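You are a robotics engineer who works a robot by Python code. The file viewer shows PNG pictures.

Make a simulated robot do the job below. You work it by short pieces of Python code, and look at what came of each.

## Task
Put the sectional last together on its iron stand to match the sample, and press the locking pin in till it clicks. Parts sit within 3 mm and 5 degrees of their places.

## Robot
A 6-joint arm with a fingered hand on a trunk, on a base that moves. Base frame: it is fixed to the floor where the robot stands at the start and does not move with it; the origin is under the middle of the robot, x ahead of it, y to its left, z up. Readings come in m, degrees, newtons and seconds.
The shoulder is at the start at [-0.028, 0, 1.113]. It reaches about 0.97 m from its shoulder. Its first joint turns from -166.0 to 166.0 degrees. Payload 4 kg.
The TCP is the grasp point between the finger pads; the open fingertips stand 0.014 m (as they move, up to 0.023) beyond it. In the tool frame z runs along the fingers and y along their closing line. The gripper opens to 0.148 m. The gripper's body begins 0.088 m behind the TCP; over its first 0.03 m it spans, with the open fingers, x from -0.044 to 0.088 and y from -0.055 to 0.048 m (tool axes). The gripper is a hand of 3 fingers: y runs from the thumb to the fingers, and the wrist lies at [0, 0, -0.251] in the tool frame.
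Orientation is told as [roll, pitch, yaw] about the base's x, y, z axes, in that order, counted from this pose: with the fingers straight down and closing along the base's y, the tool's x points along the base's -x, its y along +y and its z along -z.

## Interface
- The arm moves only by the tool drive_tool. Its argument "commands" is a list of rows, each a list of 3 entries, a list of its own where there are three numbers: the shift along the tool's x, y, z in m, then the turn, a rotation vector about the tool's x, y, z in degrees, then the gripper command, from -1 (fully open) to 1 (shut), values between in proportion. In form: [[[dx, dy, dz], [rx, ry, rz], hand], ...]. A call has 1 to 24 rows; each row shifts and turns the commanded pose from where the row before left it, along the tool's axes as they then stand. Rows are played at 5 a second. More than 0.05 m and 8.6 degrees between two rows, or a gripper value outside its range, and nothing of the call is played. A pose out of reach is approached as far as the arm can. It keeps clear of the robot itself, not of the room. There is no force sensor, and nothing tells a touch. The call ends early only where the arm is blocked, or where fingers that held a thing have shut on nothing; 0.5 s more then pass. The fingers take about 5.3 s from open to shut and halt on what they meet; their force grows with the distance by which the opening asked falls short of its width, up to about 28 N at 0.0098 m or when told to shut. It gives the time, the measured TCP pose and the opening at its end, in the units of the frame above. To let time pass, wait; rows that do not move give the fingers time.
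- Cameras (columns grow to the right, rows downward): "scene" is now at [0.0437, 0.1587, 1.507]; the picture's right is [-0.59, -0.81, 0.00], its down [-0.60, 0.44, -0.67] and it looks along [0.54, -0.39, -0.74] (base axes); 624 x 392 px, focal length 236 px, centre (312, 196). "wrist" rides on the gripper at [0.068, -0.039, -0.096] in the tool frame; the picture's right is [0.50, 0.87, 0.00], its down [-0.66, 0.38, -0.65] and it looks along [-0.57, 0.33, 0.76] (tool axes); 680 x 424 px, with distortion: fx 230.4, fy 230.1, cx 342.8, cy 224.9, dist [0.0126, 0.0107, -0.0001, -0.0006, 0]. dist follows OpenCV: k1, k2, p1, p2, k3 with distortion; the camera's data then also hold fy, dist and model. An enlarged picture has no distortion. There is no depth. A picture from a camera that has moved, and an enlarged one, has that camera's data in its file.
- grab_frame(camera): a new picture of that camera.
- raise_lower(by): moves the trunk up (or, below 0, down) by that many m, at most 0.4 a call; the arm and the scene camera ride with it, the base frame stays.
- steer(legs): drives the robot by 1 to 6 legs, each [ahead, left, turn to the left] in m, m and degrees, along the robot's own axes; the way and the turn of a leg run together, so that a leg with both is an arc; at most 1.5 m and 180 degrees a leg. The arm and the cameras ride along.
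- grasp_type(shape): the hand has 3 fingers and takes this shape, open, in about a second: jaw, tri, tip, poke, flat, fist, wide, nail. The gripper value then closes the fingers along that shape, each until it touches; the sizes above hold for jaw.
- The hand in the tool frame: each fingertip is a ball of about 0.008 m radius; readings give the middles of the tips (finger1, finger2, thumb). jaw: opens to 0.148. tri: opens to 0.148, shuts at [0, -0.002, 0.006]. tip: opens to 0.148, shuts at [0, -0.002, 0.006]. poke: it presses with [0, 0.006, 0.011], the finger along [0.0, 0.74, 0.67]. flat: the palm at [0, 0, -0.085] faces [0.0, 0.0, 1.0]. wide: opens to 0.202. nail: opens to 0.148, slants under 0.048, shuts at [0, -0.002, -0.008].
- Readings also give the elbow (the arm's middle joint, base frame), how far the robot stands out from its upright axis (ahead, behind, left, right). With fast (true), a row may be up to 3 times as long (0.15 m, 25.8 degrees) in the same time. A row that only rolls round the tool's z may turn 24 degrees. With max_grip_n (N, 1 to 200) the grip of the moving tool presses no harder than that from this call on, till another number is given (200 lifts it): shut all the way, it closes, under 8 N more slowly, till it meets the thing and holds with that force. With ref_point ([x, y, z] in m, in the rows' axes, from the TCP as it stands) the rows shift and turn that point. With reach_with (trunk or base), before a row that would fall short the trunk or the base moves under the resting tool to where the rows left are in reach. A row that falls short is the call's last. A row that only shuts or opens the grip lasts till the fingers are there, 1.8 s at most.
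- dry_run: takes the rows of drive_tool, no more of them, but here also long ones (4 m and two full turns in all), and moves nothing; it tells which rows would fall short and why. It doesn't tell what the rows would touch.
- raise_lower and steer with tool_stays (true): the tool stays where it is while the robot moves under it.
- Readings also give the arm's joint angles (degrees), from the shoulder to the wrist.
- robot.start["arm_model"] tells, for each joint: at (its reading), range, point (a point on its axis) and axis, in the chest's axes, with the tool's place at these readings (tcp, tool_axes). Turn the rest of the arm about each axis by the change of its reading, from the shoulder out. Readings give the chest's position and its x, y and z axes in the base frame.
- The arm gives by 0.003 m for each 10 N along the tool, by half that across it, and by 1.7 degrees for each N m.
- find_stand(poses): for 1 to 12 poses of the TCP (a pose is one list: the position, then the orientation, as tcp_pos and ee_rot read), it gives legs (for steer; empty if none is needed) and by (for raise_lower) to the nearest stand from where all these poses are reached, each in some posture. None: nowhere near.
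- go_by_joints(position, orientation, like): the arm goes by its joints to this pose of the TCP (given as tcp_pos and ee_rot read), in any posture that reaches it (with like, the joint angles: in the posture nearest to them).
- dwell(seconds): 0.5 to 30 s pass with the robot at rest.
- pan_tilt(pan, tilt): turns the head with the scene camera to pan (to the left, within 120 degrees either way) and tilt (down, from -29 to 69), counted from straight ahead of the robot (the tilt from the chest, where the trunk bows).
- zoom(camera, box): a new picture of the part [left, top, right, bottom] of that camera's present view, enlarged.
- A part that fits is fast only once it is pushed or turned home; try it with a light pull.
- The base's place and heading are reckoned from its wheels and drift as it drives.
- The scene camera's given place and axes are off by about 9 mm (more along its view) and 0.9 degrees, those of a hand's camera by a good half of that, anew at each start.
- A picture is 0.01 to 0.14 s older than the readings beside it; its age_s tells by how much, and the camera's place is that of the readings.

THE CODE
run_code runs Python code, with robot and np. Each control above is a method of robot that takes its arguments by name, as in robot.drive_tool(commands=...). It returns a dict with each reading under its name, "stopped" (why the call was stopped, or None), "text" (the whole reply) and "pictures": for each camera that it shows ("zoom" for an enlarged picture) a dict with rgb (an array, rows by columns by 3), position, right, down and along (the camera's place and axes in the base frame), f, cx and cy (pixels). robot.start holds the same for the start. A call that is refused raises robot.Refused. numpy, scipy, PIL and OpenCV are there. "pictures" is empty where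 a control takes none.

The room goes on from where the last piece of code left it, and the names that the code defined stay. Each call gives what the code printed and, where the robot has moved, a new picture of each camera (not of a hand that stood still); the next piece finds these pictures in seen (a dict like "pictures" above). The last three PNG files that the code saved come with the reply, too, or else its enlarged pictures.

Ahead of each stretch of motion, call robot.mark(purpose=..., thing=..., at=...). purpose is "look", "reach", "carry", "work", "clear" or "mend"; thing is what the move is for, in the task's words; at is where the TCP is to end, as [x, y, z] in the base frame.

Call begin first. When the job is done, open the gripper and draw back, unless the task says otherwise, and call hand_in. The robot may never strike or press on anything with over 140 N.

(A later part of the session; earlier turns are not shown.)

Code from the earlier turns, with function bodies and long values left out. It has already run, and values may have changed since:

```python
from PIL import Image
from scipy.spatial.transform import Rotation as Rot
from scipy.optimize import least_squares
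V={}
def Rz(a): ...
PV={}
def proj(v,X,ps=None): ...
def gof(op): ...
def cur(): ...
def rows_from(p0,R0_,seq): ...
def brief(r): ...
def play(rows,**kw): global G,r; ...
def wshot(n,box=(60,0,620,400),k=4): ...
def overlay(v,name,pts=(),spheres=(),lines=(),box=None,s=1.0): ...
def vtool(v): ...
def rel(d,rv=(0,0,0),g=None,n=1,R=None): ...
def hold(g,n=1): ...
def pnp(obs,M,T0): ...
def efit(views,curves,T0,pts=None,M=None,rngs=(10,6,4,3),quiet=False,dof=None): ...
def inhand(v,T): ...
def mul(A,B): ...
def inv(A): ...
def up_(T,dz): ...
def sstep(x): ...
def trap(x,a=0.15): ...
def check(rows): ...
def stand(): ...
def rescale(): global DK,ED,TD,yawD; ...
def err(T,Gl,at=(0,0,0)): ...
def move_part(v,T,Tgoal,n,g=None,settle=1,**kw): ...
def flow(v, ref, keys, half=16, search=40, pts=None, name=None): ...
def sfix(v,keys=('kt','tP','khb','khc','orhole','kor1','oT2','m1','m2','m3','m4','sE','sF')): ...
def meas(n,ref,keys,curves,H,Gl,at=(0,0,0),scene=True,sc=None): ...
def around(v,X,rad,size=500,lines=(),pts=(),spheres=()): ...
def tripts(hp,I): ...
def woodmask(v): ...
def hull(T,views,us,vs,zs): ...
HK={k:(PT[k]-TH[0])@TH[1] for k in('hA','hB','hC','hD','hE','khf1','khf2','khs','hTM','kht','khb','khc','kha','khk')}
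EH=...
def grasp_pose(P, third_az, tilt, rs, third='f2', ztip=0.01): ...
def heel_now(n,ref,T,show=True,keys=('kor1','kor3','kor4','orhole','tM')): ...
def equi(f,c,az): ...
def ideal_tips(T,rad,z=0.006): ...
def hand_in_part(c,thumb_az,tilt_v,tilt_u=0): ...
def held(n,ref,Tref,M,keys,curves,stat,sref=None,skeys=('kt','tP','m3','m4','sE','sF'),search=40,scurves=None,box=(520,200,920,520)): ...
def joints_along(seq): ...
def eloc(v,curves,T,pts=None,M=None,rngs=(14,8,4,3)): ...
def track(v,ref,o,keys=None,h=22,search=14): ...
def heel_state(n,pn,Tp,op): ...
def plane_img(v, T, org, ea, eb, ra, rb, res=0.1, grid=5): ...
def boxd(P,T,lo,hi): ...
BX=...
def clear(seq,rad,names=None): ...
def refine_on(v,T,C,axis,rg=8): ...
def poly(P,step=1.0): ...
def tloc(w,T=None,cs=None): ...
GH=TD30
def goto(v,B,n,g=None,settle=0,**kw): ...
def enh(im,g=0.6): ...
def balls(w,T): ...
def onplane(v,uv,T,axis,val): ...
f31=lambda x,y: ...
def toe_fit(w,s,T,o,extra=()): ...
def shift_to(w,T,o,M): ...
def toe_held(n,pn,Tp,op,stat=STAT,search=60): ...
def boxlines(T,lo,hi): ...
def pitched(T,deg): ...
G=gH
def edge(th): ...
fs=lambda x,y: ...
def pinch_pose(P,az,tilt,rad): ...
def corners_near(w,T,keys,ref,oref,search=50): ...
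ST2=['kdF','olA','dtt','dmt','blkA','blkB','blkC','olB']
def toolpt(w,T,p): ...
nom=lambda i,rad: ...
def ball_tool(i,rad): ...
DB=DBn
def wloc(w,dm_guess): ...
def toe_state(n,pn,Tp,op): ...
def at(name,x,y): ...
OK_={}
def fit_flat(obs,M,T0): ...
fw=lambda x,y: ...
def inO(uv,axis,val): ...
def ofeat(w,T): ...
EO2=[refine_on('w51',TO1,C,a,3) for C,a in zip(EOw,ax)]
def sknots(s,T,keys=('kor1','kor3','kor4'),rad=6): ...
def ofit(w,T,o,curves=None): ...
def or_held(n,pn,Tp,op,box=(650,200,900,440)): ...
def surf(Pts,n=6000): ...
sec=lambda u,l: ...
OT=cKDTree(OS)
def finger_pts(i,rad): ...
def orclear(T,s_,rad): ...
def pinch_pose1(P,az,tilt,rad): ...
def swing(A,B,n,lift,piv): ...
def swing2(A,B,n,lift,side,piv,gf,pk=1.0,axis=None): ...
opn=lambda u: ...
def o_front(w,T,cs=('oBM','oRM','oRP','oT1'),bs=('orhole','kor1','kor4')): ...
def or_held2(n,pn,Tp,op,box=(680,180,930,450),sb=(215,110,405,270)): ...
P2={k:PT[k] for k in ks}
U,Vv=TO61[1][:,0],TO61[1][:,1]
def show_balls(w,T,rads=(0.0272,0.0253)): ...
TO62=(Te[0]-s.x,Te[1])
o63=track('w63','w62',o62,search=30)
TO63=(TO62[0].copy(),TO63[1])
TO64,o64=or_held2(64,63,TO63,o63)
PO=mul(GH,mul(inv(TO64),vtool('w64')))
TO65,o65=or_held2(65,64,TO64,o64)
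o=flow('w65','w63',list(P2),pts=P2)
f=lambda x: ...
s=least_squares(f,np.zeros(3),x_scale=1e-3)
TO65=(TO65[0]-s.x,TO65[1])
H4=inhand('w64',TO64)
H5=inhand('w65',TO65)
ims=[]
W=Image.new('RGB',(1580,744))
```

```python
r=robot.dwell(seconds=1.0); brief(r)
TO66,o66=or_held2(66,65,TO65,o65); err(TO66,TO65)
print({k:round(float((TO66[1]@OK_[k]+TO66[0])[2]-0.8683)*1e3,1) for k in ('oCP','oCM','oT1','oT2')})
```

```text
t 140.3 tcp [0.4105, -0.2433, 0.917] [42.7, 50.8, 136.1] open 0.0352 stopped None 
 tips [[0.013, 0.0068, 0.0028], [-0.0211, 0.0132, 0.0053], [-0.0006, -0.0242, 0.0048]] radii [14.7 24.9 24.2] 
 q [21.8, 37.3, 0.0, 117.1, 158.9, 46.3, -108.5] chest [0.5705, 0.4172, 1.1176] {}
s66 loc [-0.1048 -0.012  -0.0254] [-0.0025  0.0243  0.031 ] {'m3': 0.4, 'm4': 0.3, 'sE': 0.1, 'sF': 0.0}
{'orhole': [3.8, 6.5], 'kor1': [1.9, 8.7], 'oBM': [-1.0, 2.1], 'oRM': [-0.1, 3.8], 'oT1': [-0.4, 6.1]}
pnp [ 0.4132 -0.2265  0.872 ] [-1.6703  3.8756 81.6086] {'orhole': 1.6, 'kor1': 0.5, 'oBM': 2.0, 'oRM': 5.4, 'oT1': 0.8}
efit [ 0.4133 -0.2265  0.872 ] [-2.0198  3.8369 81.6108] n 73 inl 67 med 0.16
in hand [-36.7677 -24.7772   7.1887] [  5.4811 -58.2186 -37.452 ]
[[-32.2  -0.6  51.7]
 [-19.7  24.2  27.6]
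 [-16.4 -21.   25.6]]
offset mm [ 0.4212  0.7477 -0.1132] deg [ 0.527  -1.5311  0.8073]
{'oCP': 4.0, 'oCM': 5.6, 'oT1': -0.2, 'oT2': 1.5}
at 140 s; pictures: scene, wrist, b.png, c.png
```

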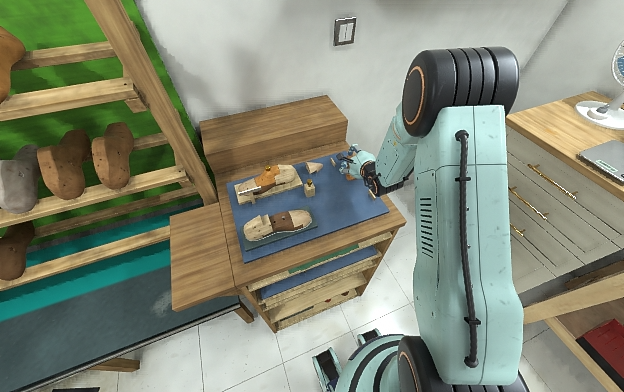

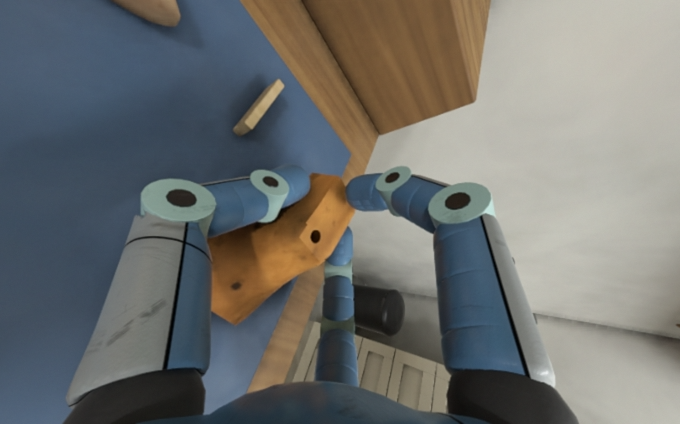

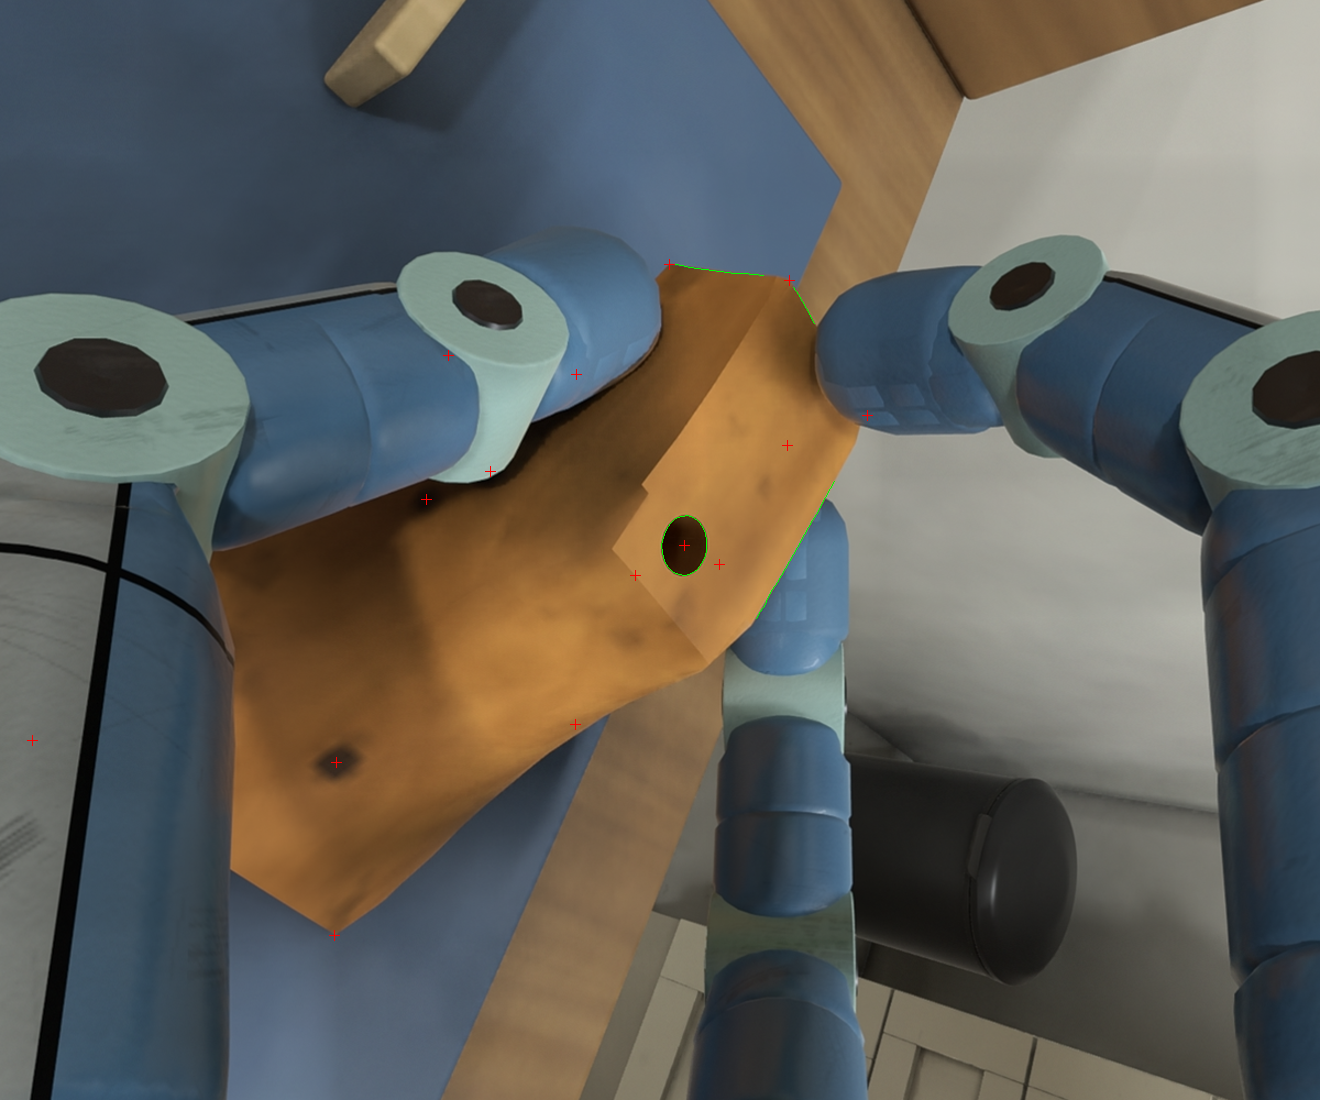

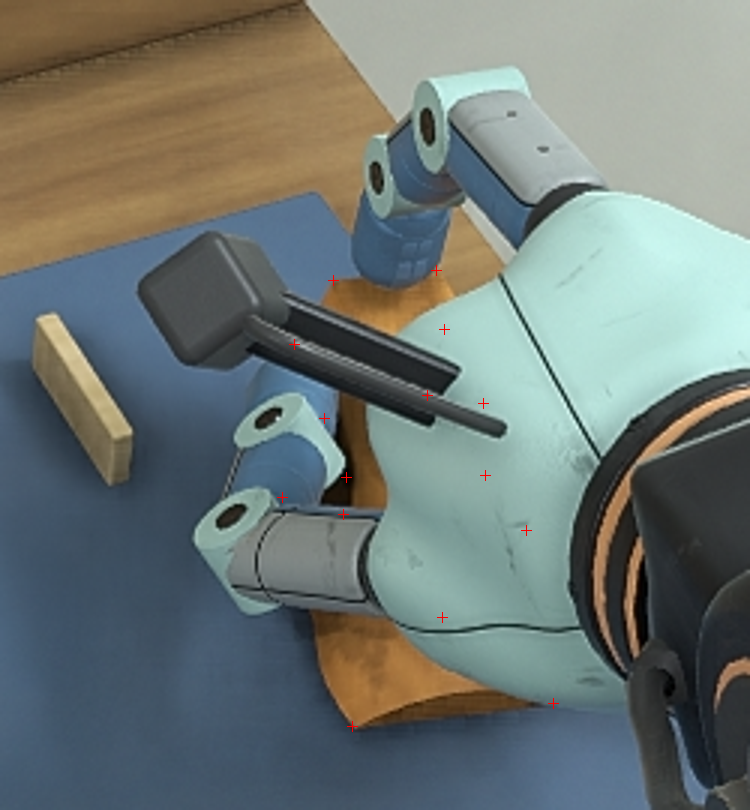

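```python
robot.mark(purpose='mend',thing='orange instep piece of the last',at=[float(a) for a in cur()[0]-[0,0,0.008]])
play(rel([0,0,-0.0048],n=2)+hold(gof(0.046),1)+rel(np.array([0,0,-0.0026])+Vv*0.0003,g=gof(0.046),n=1)+hold(gof(0.046),2))
wshot('w67'); PV['w67']=PV['w63'].copy()
o=flow('w67','w63',list(P2),pts=P2); f=lambda x:np.concatenate([proj('w67',P2[k]+x)-o[k] for k in o]); s=least_squares(f,np.zeros(3),x_scale=1e-3); print(s.x*1e3,np.round(s.fun,1)); PV['w67'][:3]-=s.x
err(vtool('w67'),vtool('w63'))
EO3f=[EO2[1],EO2[2],EO2[4],EO2[6]]
o67=o_front('w67',TO64,bs=('orhole','kor1')); Tp=pnp({'w67':o67},OK_,TO64); TO67=efit(['w67'],EO3f,Tp,pts={'w67':o67},M=OK_,rngs=(5,3,3))
show_balls('w67',TO67); show_balls('w67',Tp)
```

```text
t 142.3 tcp [0.4093, -0.2418, 0.9103] [42.7, 50.9, 136.2] open 0.0465 stopped None 
 tips [[0.0279, 0.0161, 0.0062], [-0.0269, 0.0154, 0.0061], [-0.0005, -0.0311, 0.0061]] radii [32.2 31.  31.1] 
 q [21.8, 38.4, 0.0, 116.9, 159.2, 47.0, -108.9] chest [0.5705, 0.4173, 1.1176] {"joints allow a turn about the tool's z of": [280.0, -60.0]}
[0.4881 0.5267 0.0658] [-0.1  0.3  0.1 -0.1  0.  -0.2 -0.4  0.4  0.6 -1. ]
offset mm [-0.0851 -0.1372 -1.014 ] deg [ 0.0632 -0.0639 -0.0805]
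pnp [ 0.4128 -0.2246  0.8677] [ 0.0385  0.0925 81.9561] {'orhole': 0.3, 'kor1': 0.2, 'oBM': 0.8, 'oRM': 0.8, 'oRP': 1.3, 'oT1': 0.2}
efit [ 0.4128 -0.2246  0.8677] [ 0.083   0.0617 81.9048] n 93 inl 81 med 0.16
0.0272 [[-39.1, 0.8, 60.2], [-19.3, 26.0, 22.8], [-16.9, -23.8, 22.9]]
0.0253 [[-38.2, 0.8, 58.6], [-19.6, 24.3, 23.7], [-17.5, -22.2, 23.7]]
0.0272 [[-39.1, 0.8, 60.3], [-19.3, 26.0, 22.9], [-17.0, -23.8, 22.9]]
0.0253 [[-38.2, 0.8, 58.6], [-19.6, 24.3, 23.7], [-17.5, -22.1, 23.7]]
at 142 s; pictures: scene, wrist, a.png
```

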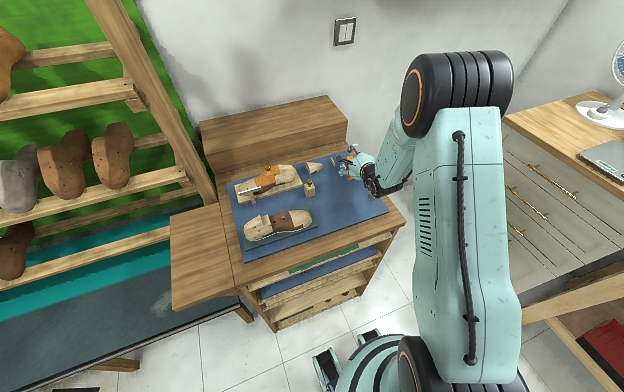

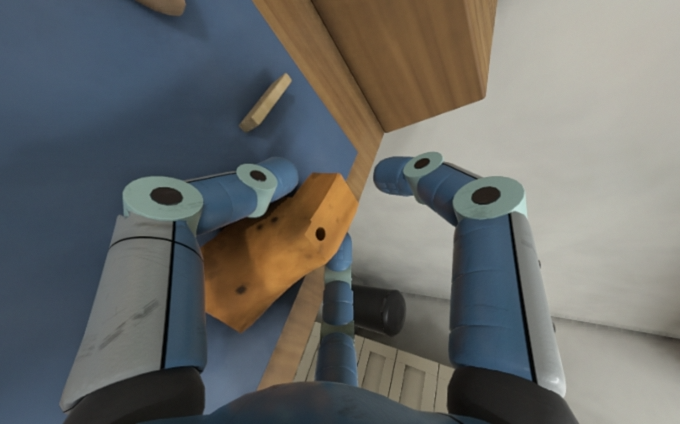

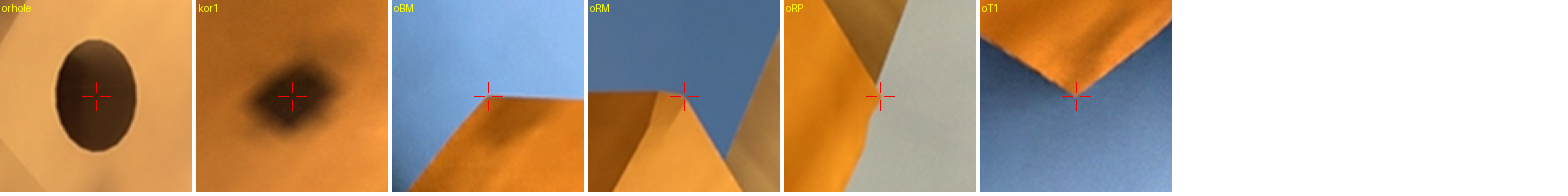

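```python
HO=pinch_pose1([-0.0183,0.0016,0.0232],184,62,0.0253); GO=mul(TO67,HO); err(vtool('w67'),GO,at=(ball_tool(1,.0253)+ball_tool(2,.0253))/2)
goto('w67',GO,1,settle=2)
def static_fix(w,ref):
    o=flow(w,ref,list(P2),pts=P2); f=lambda x:np.concatenate([proj(w,P2[k]+x)-o[k] for k in o]); s=least_squares(f,np.zeros(3),x_scale=1e-3); print(s.x*1e3,np.round(s.fun,1)); PV[w][:3]-=s.x; return s.x
wshot('w68'); PV['w68']=PV['w67'].copy(); static_fix('w68','w67')
o68=o_front('w68',TO67,bs=('orhole','kor1')); Tp=pnp({'w68':o68},OK_,TO67); TO68=efit(['w68'],EO3f,Tp,pts={'w68':o68},M=OK_,rngs=(5,3,3))
show_balls('w68',TO68); show_balls('w68',Tp)
```

```text
offset mm [ 0.4844 -0.3033  0.5205] deg [-0.3534 -0.019  -1.3809]
t 142.9 tcp [0.4084, -0.2424, 0.9114] [42.1, 50.5, 137.1] open 0.0467 stopped None 
 tips [[0.0279, 0.0161, 0.0062], [-0.0269, 0.0154, 0.0061], [-0.0005, -0.0311, 0.0061]] radii [32.2 31.  31.1] 
 q [22.7, 38.4, 0.0, 116.4, 155.9, 46.5, -107.4] chest [0.5705, 0.4172, 1.1176] {"joints allow a turn about the tool's z of": [280.0, -60.0]}
[ 0.2542 -0.8106  0.5631] [-0.3  0.1 -0.2 -0.2  0.5  0.1  0.1  0.1]
pnp [ 0.4127 -0.2244  0.868 ] [ 0.2373  0.1927 81.8786] {'orhole': 0.1, 'kor1': 0.0, 'oBM': 0.3, 'oRM': 0.4, 'oRP': 0.1, 'oT1': 0.0}
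efit [ 0.4128 -0.2244  0.868 ] [ 0.1111  0.0294 81.8686] n 93 inl 89 med 0.17
0.0272 [[-38.6, 1.4, 59.6], [-19.2, 27.1, 22.3], [-15.5, -22.6, 22.5]]
0.0253 [[-37.7, 1.4, 57.9], [-19.5, 25.4, 23.1], [-16.1, -21.0, 23.3]]
0.0272 [[-38.8, 1.5, 59.4], [-19.2, 27.1, 22.1], [-15.5, -22.6, 22.5]]
0.0253 [[-37.9, 1.5, 57.7], [-19.5, 25.4, 23.0], [-16.1, -21.0, 23.3]]
at 143 s; pictures: scene, wrist, a.png
```

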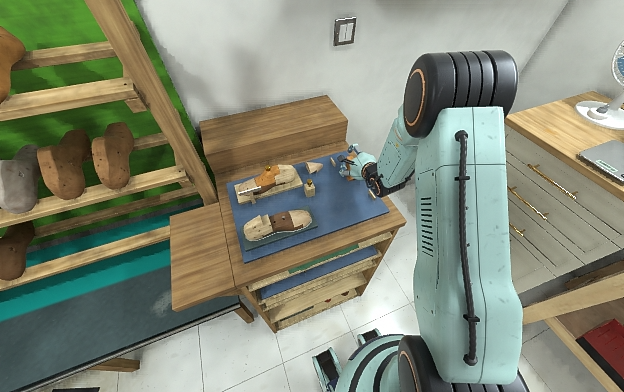

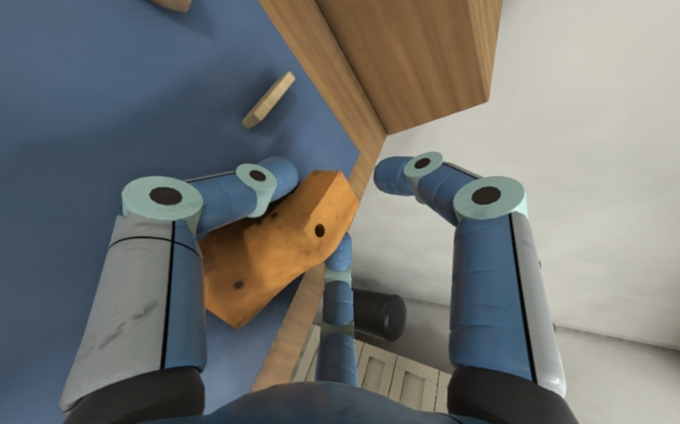

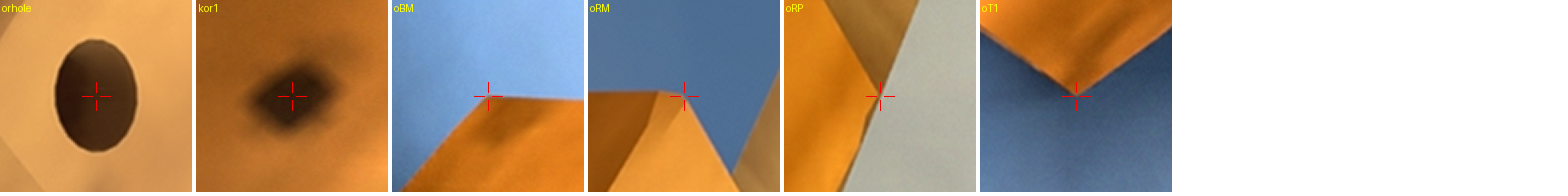

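```python
play(hold(gof(0.031),8),max_grip_n=7.5)
o68.pop('oRP',None)
TO69,o69=or_held2(69,68,TO68,o68); err(TO69,TO68); print('own axes',np.degrees(Rot.from_matrix(TO68[1].T@TO69[1]).as_rotvec()))
print({k:round(float((TO69[1]@OK_[k]+TO69[0])[2]-0.8683)*1e3,1) for k in ('oCP','oCM','oT1','oT2')})
```

```text
t 145.3 tcp [0.4081, -0.2424, 0.9114] [42.1, 50.5, 137.2] open 0.034 stopped None 
 tips [[0.0128, 0.0082, 0.0018], [-0.0209, 0.0138, 0.006], [-0.0002, -0.0248, 0.006]] radii [15.2 25.  24.8] 
 q [22.7, 38.4, 0.0, 116.4, 155.9, 46.5, -107.4] chest [0.5704, 0.4172, 1.1176] {"joints allow a turn about the tool's z of": [280.0, -60.0]}
s69 loc [-0.0853 -0.0116 -0.0421] [0.0001 0.0209 0.0383] {'m3': 0.5, 'm4': 0.4, 'sE': 0.1, 'sF': 0.1}
{'orhole': [10.9, -3.2], 'kor1': [17.2, 2.7], 'oBM': [10.5, 1.5], 'oRM': [8.9, -3.1], 'oT1': [22.8, 5.8]}
pnp [ 0.4104 -0.2249  0.8695] [ 2.9671  0.6134 81.8512] {'orhole': 0.1, 'kor1': 0.1, 'oBM': 0.2, 'oRM': 0.3, 'oT1': 0.0}
efit [ 0.4105 -0.2249  0.8694] [ 2.7304  0.3043 81.8797] n 73 inl 65 med 0.14
in hand [-33.7822 -21.5351   4.9411] [ 13.2    -61.0312 -40.7337]
[[-28.8   3.   49.4]
 [-19.5  24.8  21.8]
 [-15.5 -21.5  23. ]]
offset mm [-2.3118 -0.5473  1.3757] deg [0.0982 2.6318 0.0035]
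own axes [2.6192 0.2751 0.0043]
{'oCP': 2.6, 'oCM': 0.5, 'oT1': 1.9, 'oT2': 0.1}
at 145 s; pictures: scene, wrist, b.png, c.png
```

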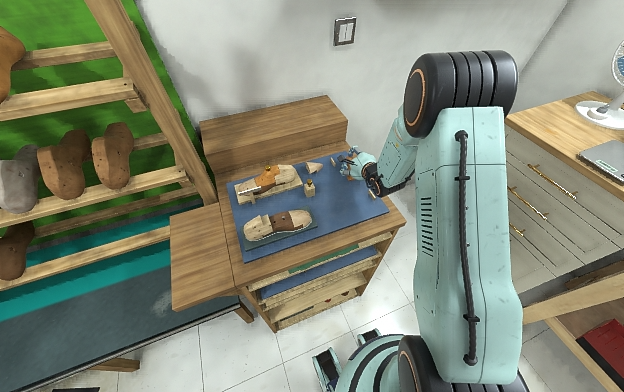

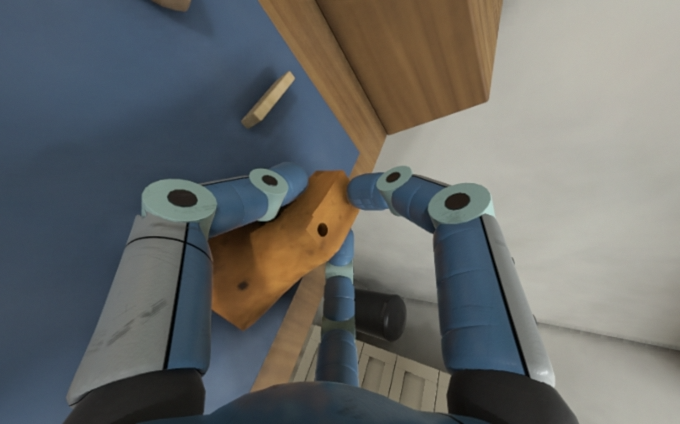

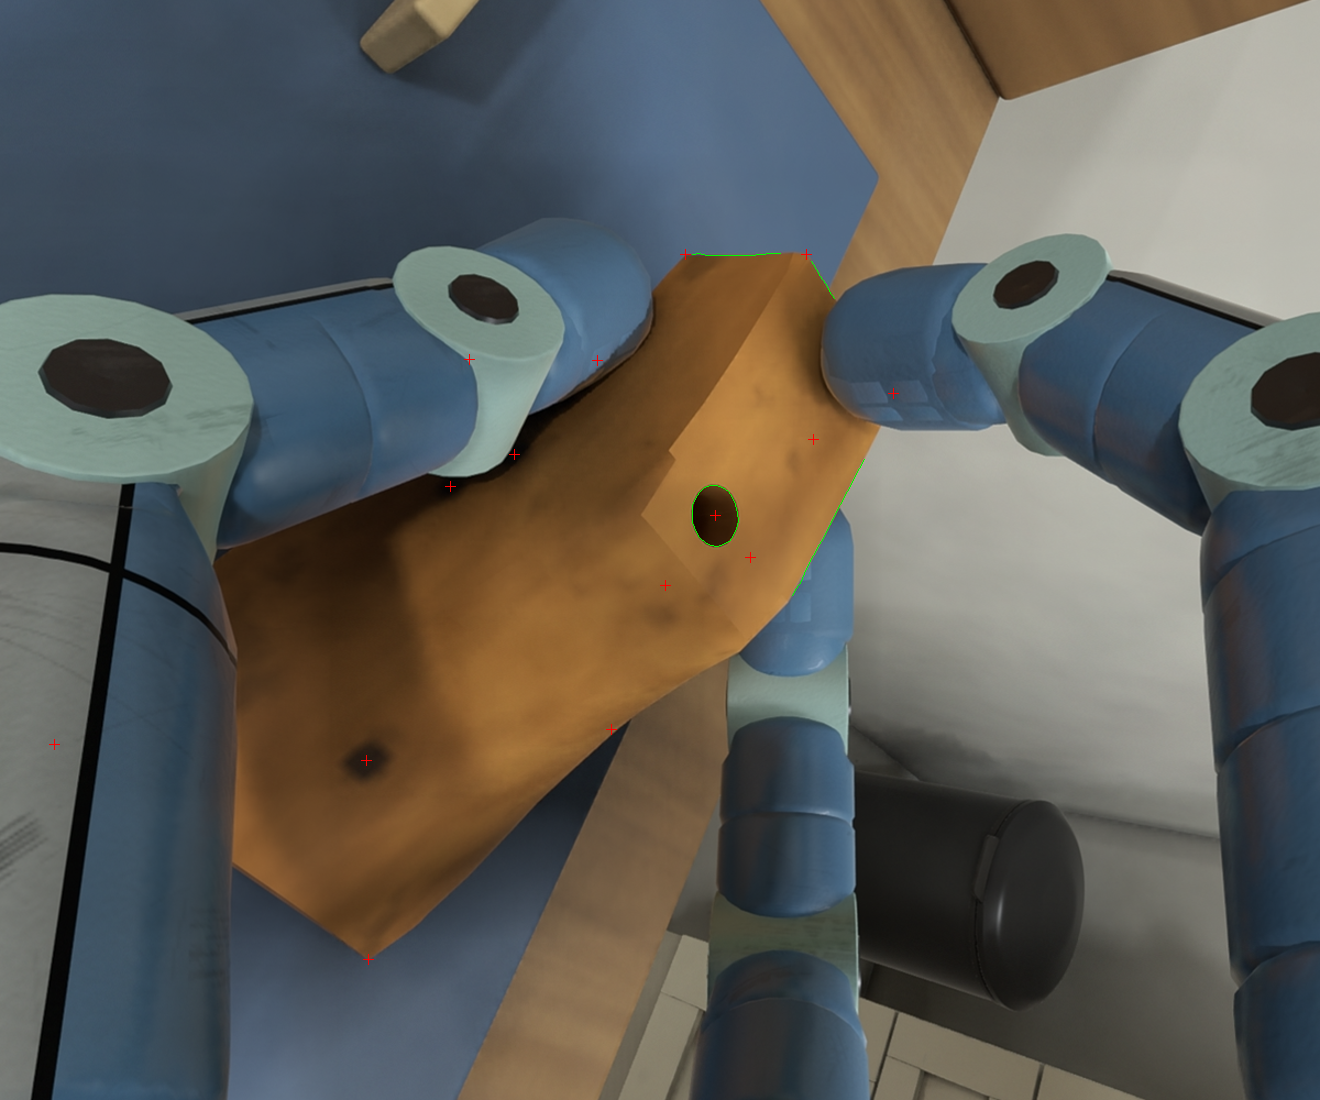

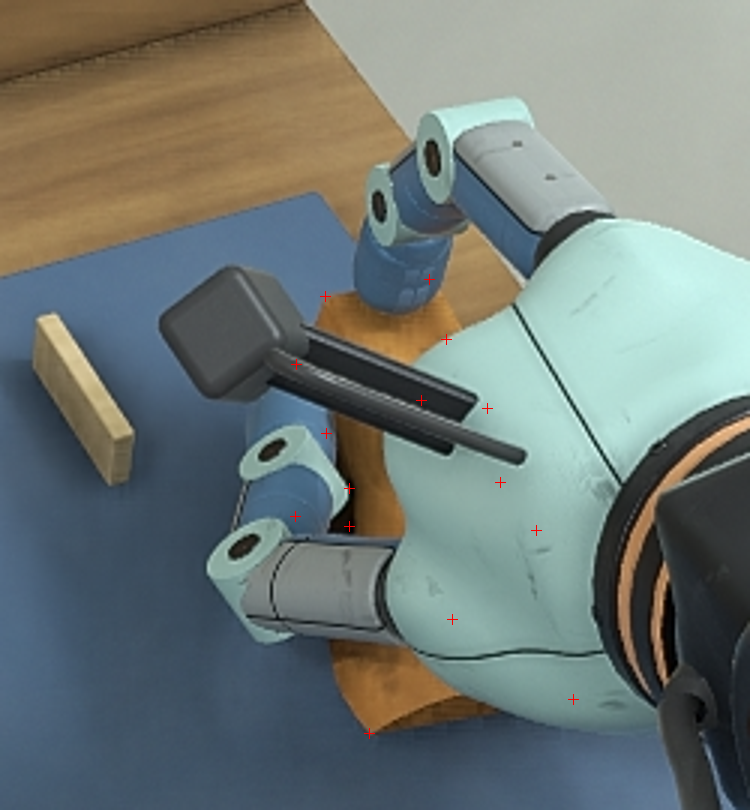

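```python
PO=mul(GH,mul(inv(TO69),vtool('w69')))
robot.mark(purpose='carry',thing='orange instep piece of the last',at=[float(a) for a in PO[0]])
play(rel([0,0,0.012],n=4)+hold(G,1))
TO70,o70=or_held2(70,69,TO69,o69); x=static_fix('w70','w68'); TO70=(TO70[0]-x,TO70[1]); err(TO70,TO69); print('own axes',np.degrees(Rot.from_matrix(TO68[1].T@TO70[1]).as_rotvec()))
print({k:round(float((TO70[1]@OK_[k]+TO70[0])[2]-0.8683)*1e3,1) for k in ('oCP','oCM','oT1','oT2')})
def slip(wa,Ta,wb,Tb):
    Ha=mul(inv(vtool(wa)),Ta); Hb=mul(inv(vtool(wb)),Tb)
    for p in ([-16,-15,23.2],[-19.5,18.4,23.2]):
        p=np.array(p)*1e-3; print('slip',p*1e3,np.round(Ha[1].T@((Hb[0]+Hb[1]@p)-(Ha[0]+Ha[1]@p))*1e3,2))
    print('turn in hand',np.round(np.degrees(Rot.from_matrix(Ha[1].T@Hb[1]).as_rotvec()),2))
slip('w69',TO69,'w70',TO70)
```

```text
t 146.4 tcp [0.4079, -0.2426, 0.9213] [42.0, 50.6, 137.0] open 0.0339 stopped None 
 tips [[0.0128, 0.0082, 0.0018], [-0.0221, 0.0137, 0.006], [-0.0002, -0.0263, 0.0049]] radii [15.2 26.  26.3] 
 q [22.8, 36.9, 0.0, 116.6, 155.3, 45.4, -106.6] chest [0.5705, 0.4172, 1.1176] {"joints allow a turn about the tool's z of": [280.0, -60.0]}
s70 loc [-0.0786 -0.0046 -0.0452] [0.0027 0.0199 0.0364] {'m3': 0.4, 'm4': 0.3, 'sE': 0.1, 'sF': 0.1}
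lost oRM 0.67938393
{'orhole': [-8.9, 3.4], 'kor1': [-8.5, -7.1], 'oBM': [1.6, -1.1], 'oT1': [-6.9, -12.9]}
pnp [ 0.41   -0.2274  0.8781] [ 2.802   2.8287 81.7296] {'orhole': 0.3, 'kor1': 0.4, 'oBM': 0.1, 'oT1': 0.2}
efit [ 0.41   -0.2274  0.878 ] [ 2.6021  2.5911 81.7346] n 71 inl 65 med 0.15
in hand [-34.0371 -21.7257   6.1846] [ 12.8274 -58.8197 -40.3112]
[[-29.8   3.   49.1]
 [-19.   25.4  21. ]
 [-13.9 -22.6  23.2]]
lost dcy 0.07
[-0.2081 -0.3886 -1.4071] [-0.8 -0.6  0.1  0.   0.9  0.4 -0.2  0.5]
offset mm [-0.2283 -2.1009 10.0973] deg [-2.2817  0.199  -0.1418]
own axes [ 2.4936  2.558  -0.1945]
{'oCP': 13.1, 'oCM': 11.1, 'oT1': 10.0, 'oT2': 8.2}
slip [-16.  -15.   23.2] [-0.11 -0.1  -0.26]
slip [-19.5  18.4  23.2] [ 0.07 -0.08 -0.13]
turn in hand [-0.01  2.2  -0.29]
at 146 s; pictures: scene, wrist, b.png, c.png
```

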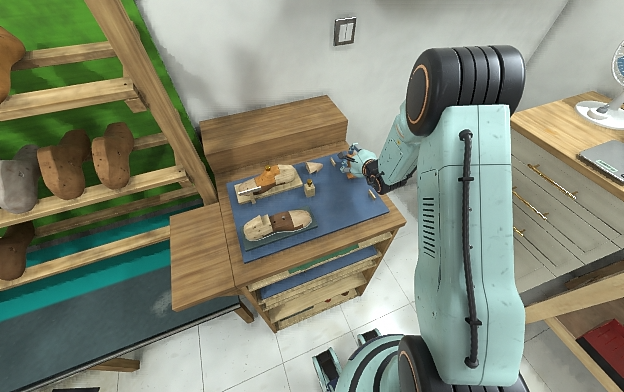

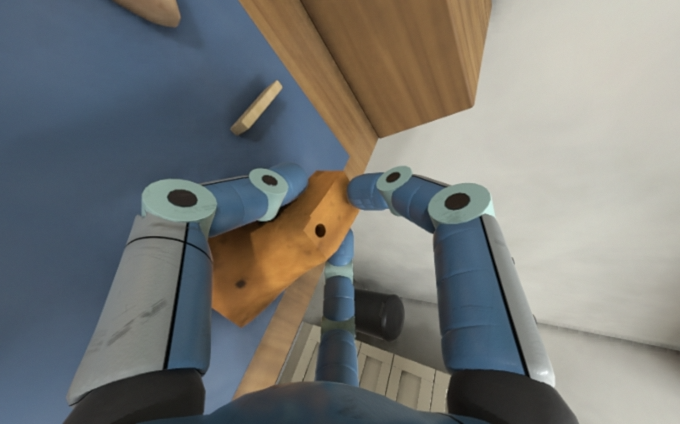

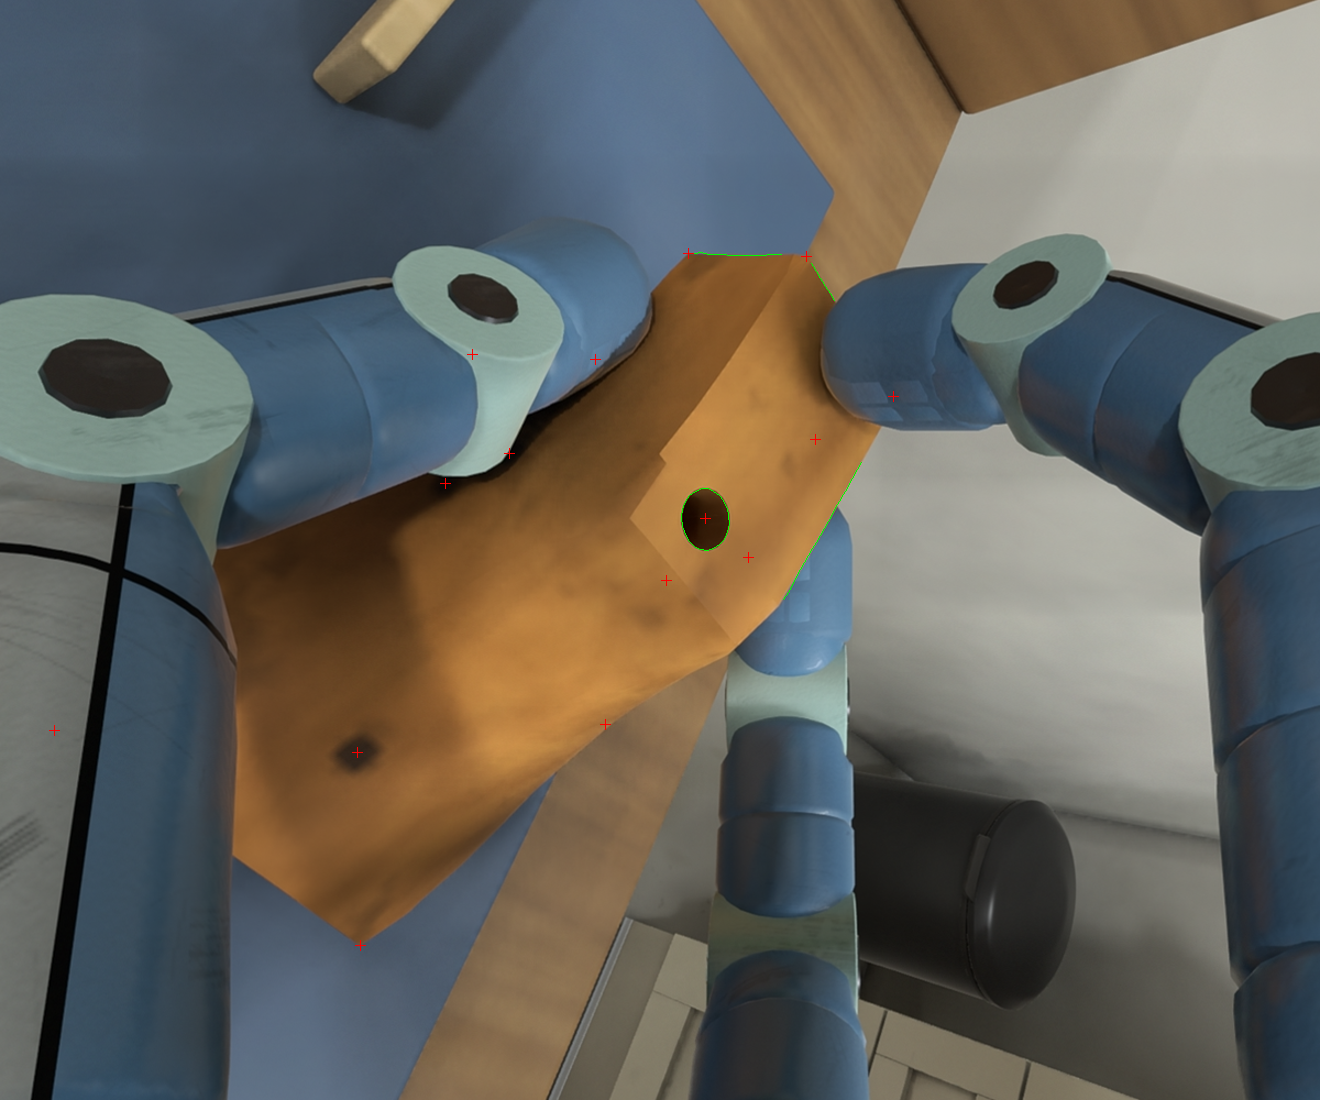

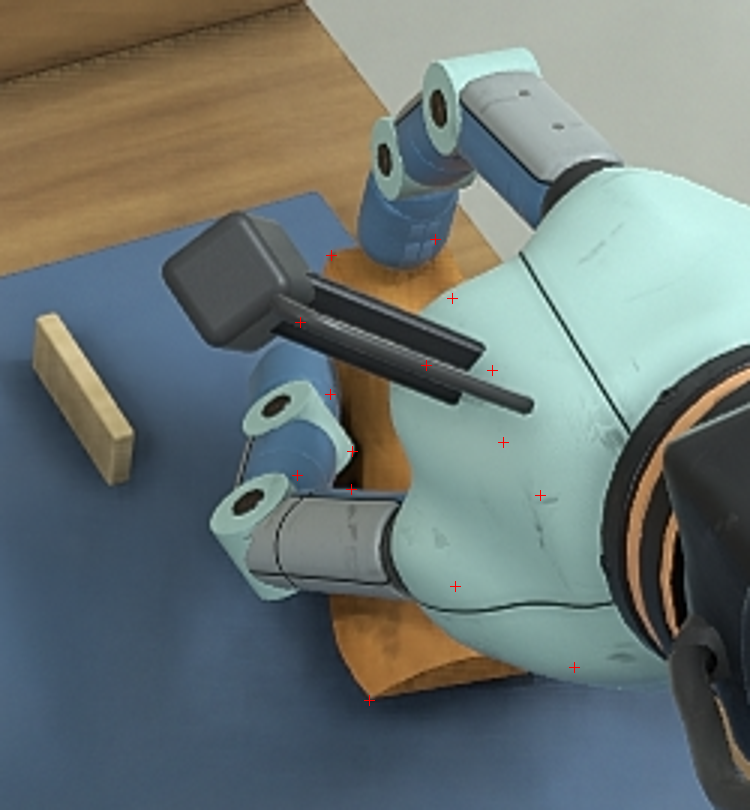

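```python
A=vtool('w70'); Hh=mul(inv(TO70),A)
Tend=(GH[0]+GH[1]@[0.003,0,0.031],GH[1])
n=24; P0,P1,P2_=TO70[0][:2],np.array([0.47,-0.075]),Tend[0][:2]
dy=(-176.22-81.73)%360; rv=Rot.from_matrix(Tend[1]@(Rz(dy)@TO70[1]).T).as_rotvec()
seq=[];Ts_=[]
for u in np.arange(1,n+1)/n:
    s_=float(trap(u,0.3)); xy=(1-s_)**2*P0+2*s_*(1-s_)*P1+s_**2*P2_; z=TO70[0][2]+(Tend[0][2]-TO70[0][2])*float(sstep(u/0.66))
    sr=float(trap(u/0.85,0.3)); T=(np.r_[xy,z],Rot.from_rotvec(rv*sr).as_matrix()@Rz(dy*sr)@TO70[1]); Ts_.append(T); B=mul(T,Hh); seq.append((B[0],B[1],G))
rows=rows_from(*A,seq); check(rows); Q=joints_along(seq); print(np.round(np.abs(np.diff(Q,axis=0)).max(0),1))
BX['slat2']=((np.zeros(3),np.eye(3)),(380,-115,860),(400,-65,885))
names=['heel','ledge','dark','dm','toe','pin','block','sample','decoy','slat','slat2']
clear(seq,0.0255,names)
pts=OT.data[::7]*1e-3
print({k:round(min(boxd(pts@T[1].T+T[0],*BX[k]).min() for T in Ts_),1) for k in names})
print('body',{k:round(min(boxd(np.array([p+R@[0,0,-d] for d in (0.09,0.12,0.16,0.2,0.25)]),*BX[k]).min() for p,R,_ in seq)-55,1) for k in names})
print(robot.dry_run(commands=rows)['text'])
```

```text
24 rows; max step 0.026360312320428795 max turn 7.155083197086587
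min [   6.8   32.     0.   103.7   57.6   46.1 -106.5    0. ] max [ 34.234  37.141   0.    118.641 154.308  77.561 -81.639   0.   ] end [  6.8  32.7   0.  105.1  60.8  74.  -81.6   0. ]
[3.3 0.7 0.  1.9 9.9 2.8 2.7 0. ]
{'heel': (10.5, 23), 'ledge': (19.2, 23), 'dark': (42.2, 21), 'dm': (36.0, 18), 'toe': (34.2, 17), 'pin': (34.7, 13), 'block': (51.2, 13), 'sample': (37.8, 16), 'decoy': (50.1, 0), 'slat': (26.0, 0), 'slat2': (59.0, 6)}
{'heel': np.float64(13.5), 'ledge': np.float64(8.4), 'dark': np.float64(31.0), 'dm': np.float64(20.0), 'toe': np.float64(22.7), 'pin': np.float64(40.2), 'block': np.float64(46.2), 'sample': np.float64(59.8), 'decoy': np.float64(53.4), 'slat': np.float64(32.1), 'slat2': np.float64(27.0)}
body {'heel': np.float64(67.6), 'ledge': np.float64(63.9), 'dark': np.float64(60.0), 'dm': np.float64(53.5), 'toe': np.float64(51.1), 'pin': np.float64(59.3), 'block': np.float64(79.8), 'sample': np.float64(53.8), 'decoy': np.float64(77.7), 'slat': np.float64(78.8), 'slat2': np.float64(33.8)}
every row is in reach
fingertips at the last pose, as now bent (base frame): [[0.757, -0.069, 0.994], [0.75, -0.091, 0.967], [0.742, -0.046, 0.97]]
at 146 s; pictures: scene, wrist
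```

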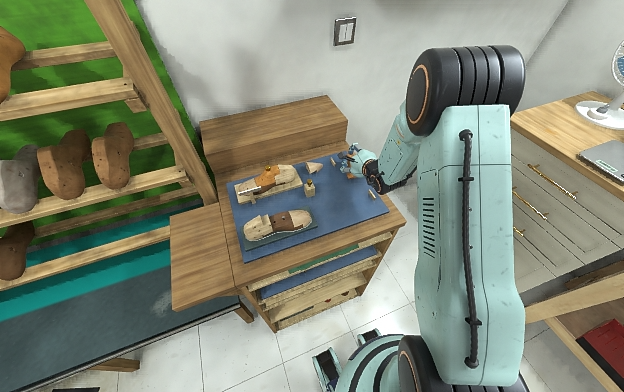

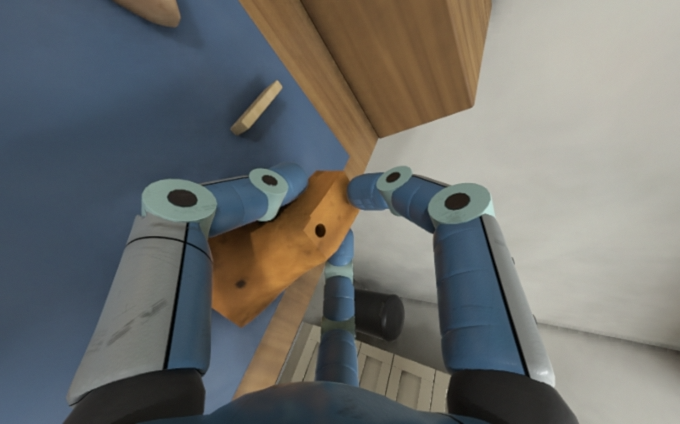

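```python
robot.mark(purpose='carry',thing='orange instep piece of the last',at=[float(a) for a in mul(GH,Hh)[0]])
play(rows)
TO71,o71=or_held2(71,70,TO70,o70,box=(0,100,690,720),sb=(215,150,330,270)); slip('w70',TO70,'w71',TO71)
overlay('w71','a.png',pts=[GH[1]@p+GH[0] for p in HK.values()],lines=[C@GH[1].T+GH[0] for C in EH],s=0.7)
overlay('s71','c.png',pts=[TO71[1]@p+TO71[0] for p in OK_.values()],s=1.7)
print({k:np.round(v*1e3,1).tolist() for k,v in HK.items()}); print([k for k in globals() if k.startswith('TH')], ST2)
```

```text
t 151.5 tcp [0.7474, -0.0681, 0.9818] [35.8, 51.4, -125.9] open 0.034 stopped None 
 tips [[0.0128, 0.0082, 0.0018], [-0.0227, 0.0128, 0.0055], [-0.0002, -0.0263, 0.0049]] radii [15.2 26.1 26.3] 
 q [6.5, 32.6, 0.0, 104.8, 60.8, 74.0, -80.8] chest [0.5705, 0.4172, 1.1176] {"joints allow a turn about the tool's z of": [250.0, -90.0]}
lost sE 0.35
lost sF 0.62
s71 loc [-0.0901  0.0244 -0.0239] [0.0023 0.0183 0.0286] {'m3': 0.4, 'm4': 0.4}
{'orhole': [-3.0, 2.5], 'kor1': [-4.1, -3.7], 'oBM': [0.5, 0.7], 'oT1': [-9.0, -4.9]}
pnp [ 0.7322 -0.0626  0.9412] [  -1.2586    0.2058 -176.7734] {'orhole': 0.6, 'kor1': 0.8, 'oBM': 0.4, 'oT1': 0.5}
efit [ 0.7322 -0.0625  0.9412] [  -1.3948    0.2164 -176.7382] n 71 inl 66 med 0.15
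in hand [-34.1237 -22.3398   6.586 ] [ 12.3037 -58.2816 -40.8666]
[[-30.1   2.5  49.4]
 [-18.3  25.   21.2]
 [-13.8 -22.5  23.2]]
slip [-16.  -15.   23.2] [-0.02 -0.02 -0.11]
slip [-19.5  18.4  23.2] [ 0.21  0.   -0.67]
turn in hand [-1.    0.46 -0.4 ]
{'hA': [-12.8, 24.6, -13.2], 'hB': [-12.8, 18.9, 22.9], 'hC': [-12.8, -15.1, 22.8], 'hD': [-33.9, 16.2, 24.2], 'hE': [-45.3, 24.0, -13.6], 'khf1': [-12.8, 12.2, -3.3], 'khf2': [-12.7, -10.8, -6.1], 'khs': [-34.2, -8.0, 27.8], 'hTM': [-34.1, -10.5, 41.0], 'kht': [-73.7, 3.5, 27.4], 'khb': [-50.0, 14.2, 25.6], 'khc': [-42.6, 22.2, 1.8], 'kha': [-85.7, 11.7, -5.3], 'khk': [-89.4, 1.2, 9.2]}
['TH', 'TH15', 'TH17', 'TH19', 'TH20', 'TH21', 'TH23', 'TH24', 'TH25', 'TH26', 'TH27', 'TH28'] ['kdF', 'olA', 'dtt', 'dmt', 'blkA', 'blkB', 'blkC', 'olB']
at 152 s; pictures: scene, wrist, b.png, a.png, c.png
```

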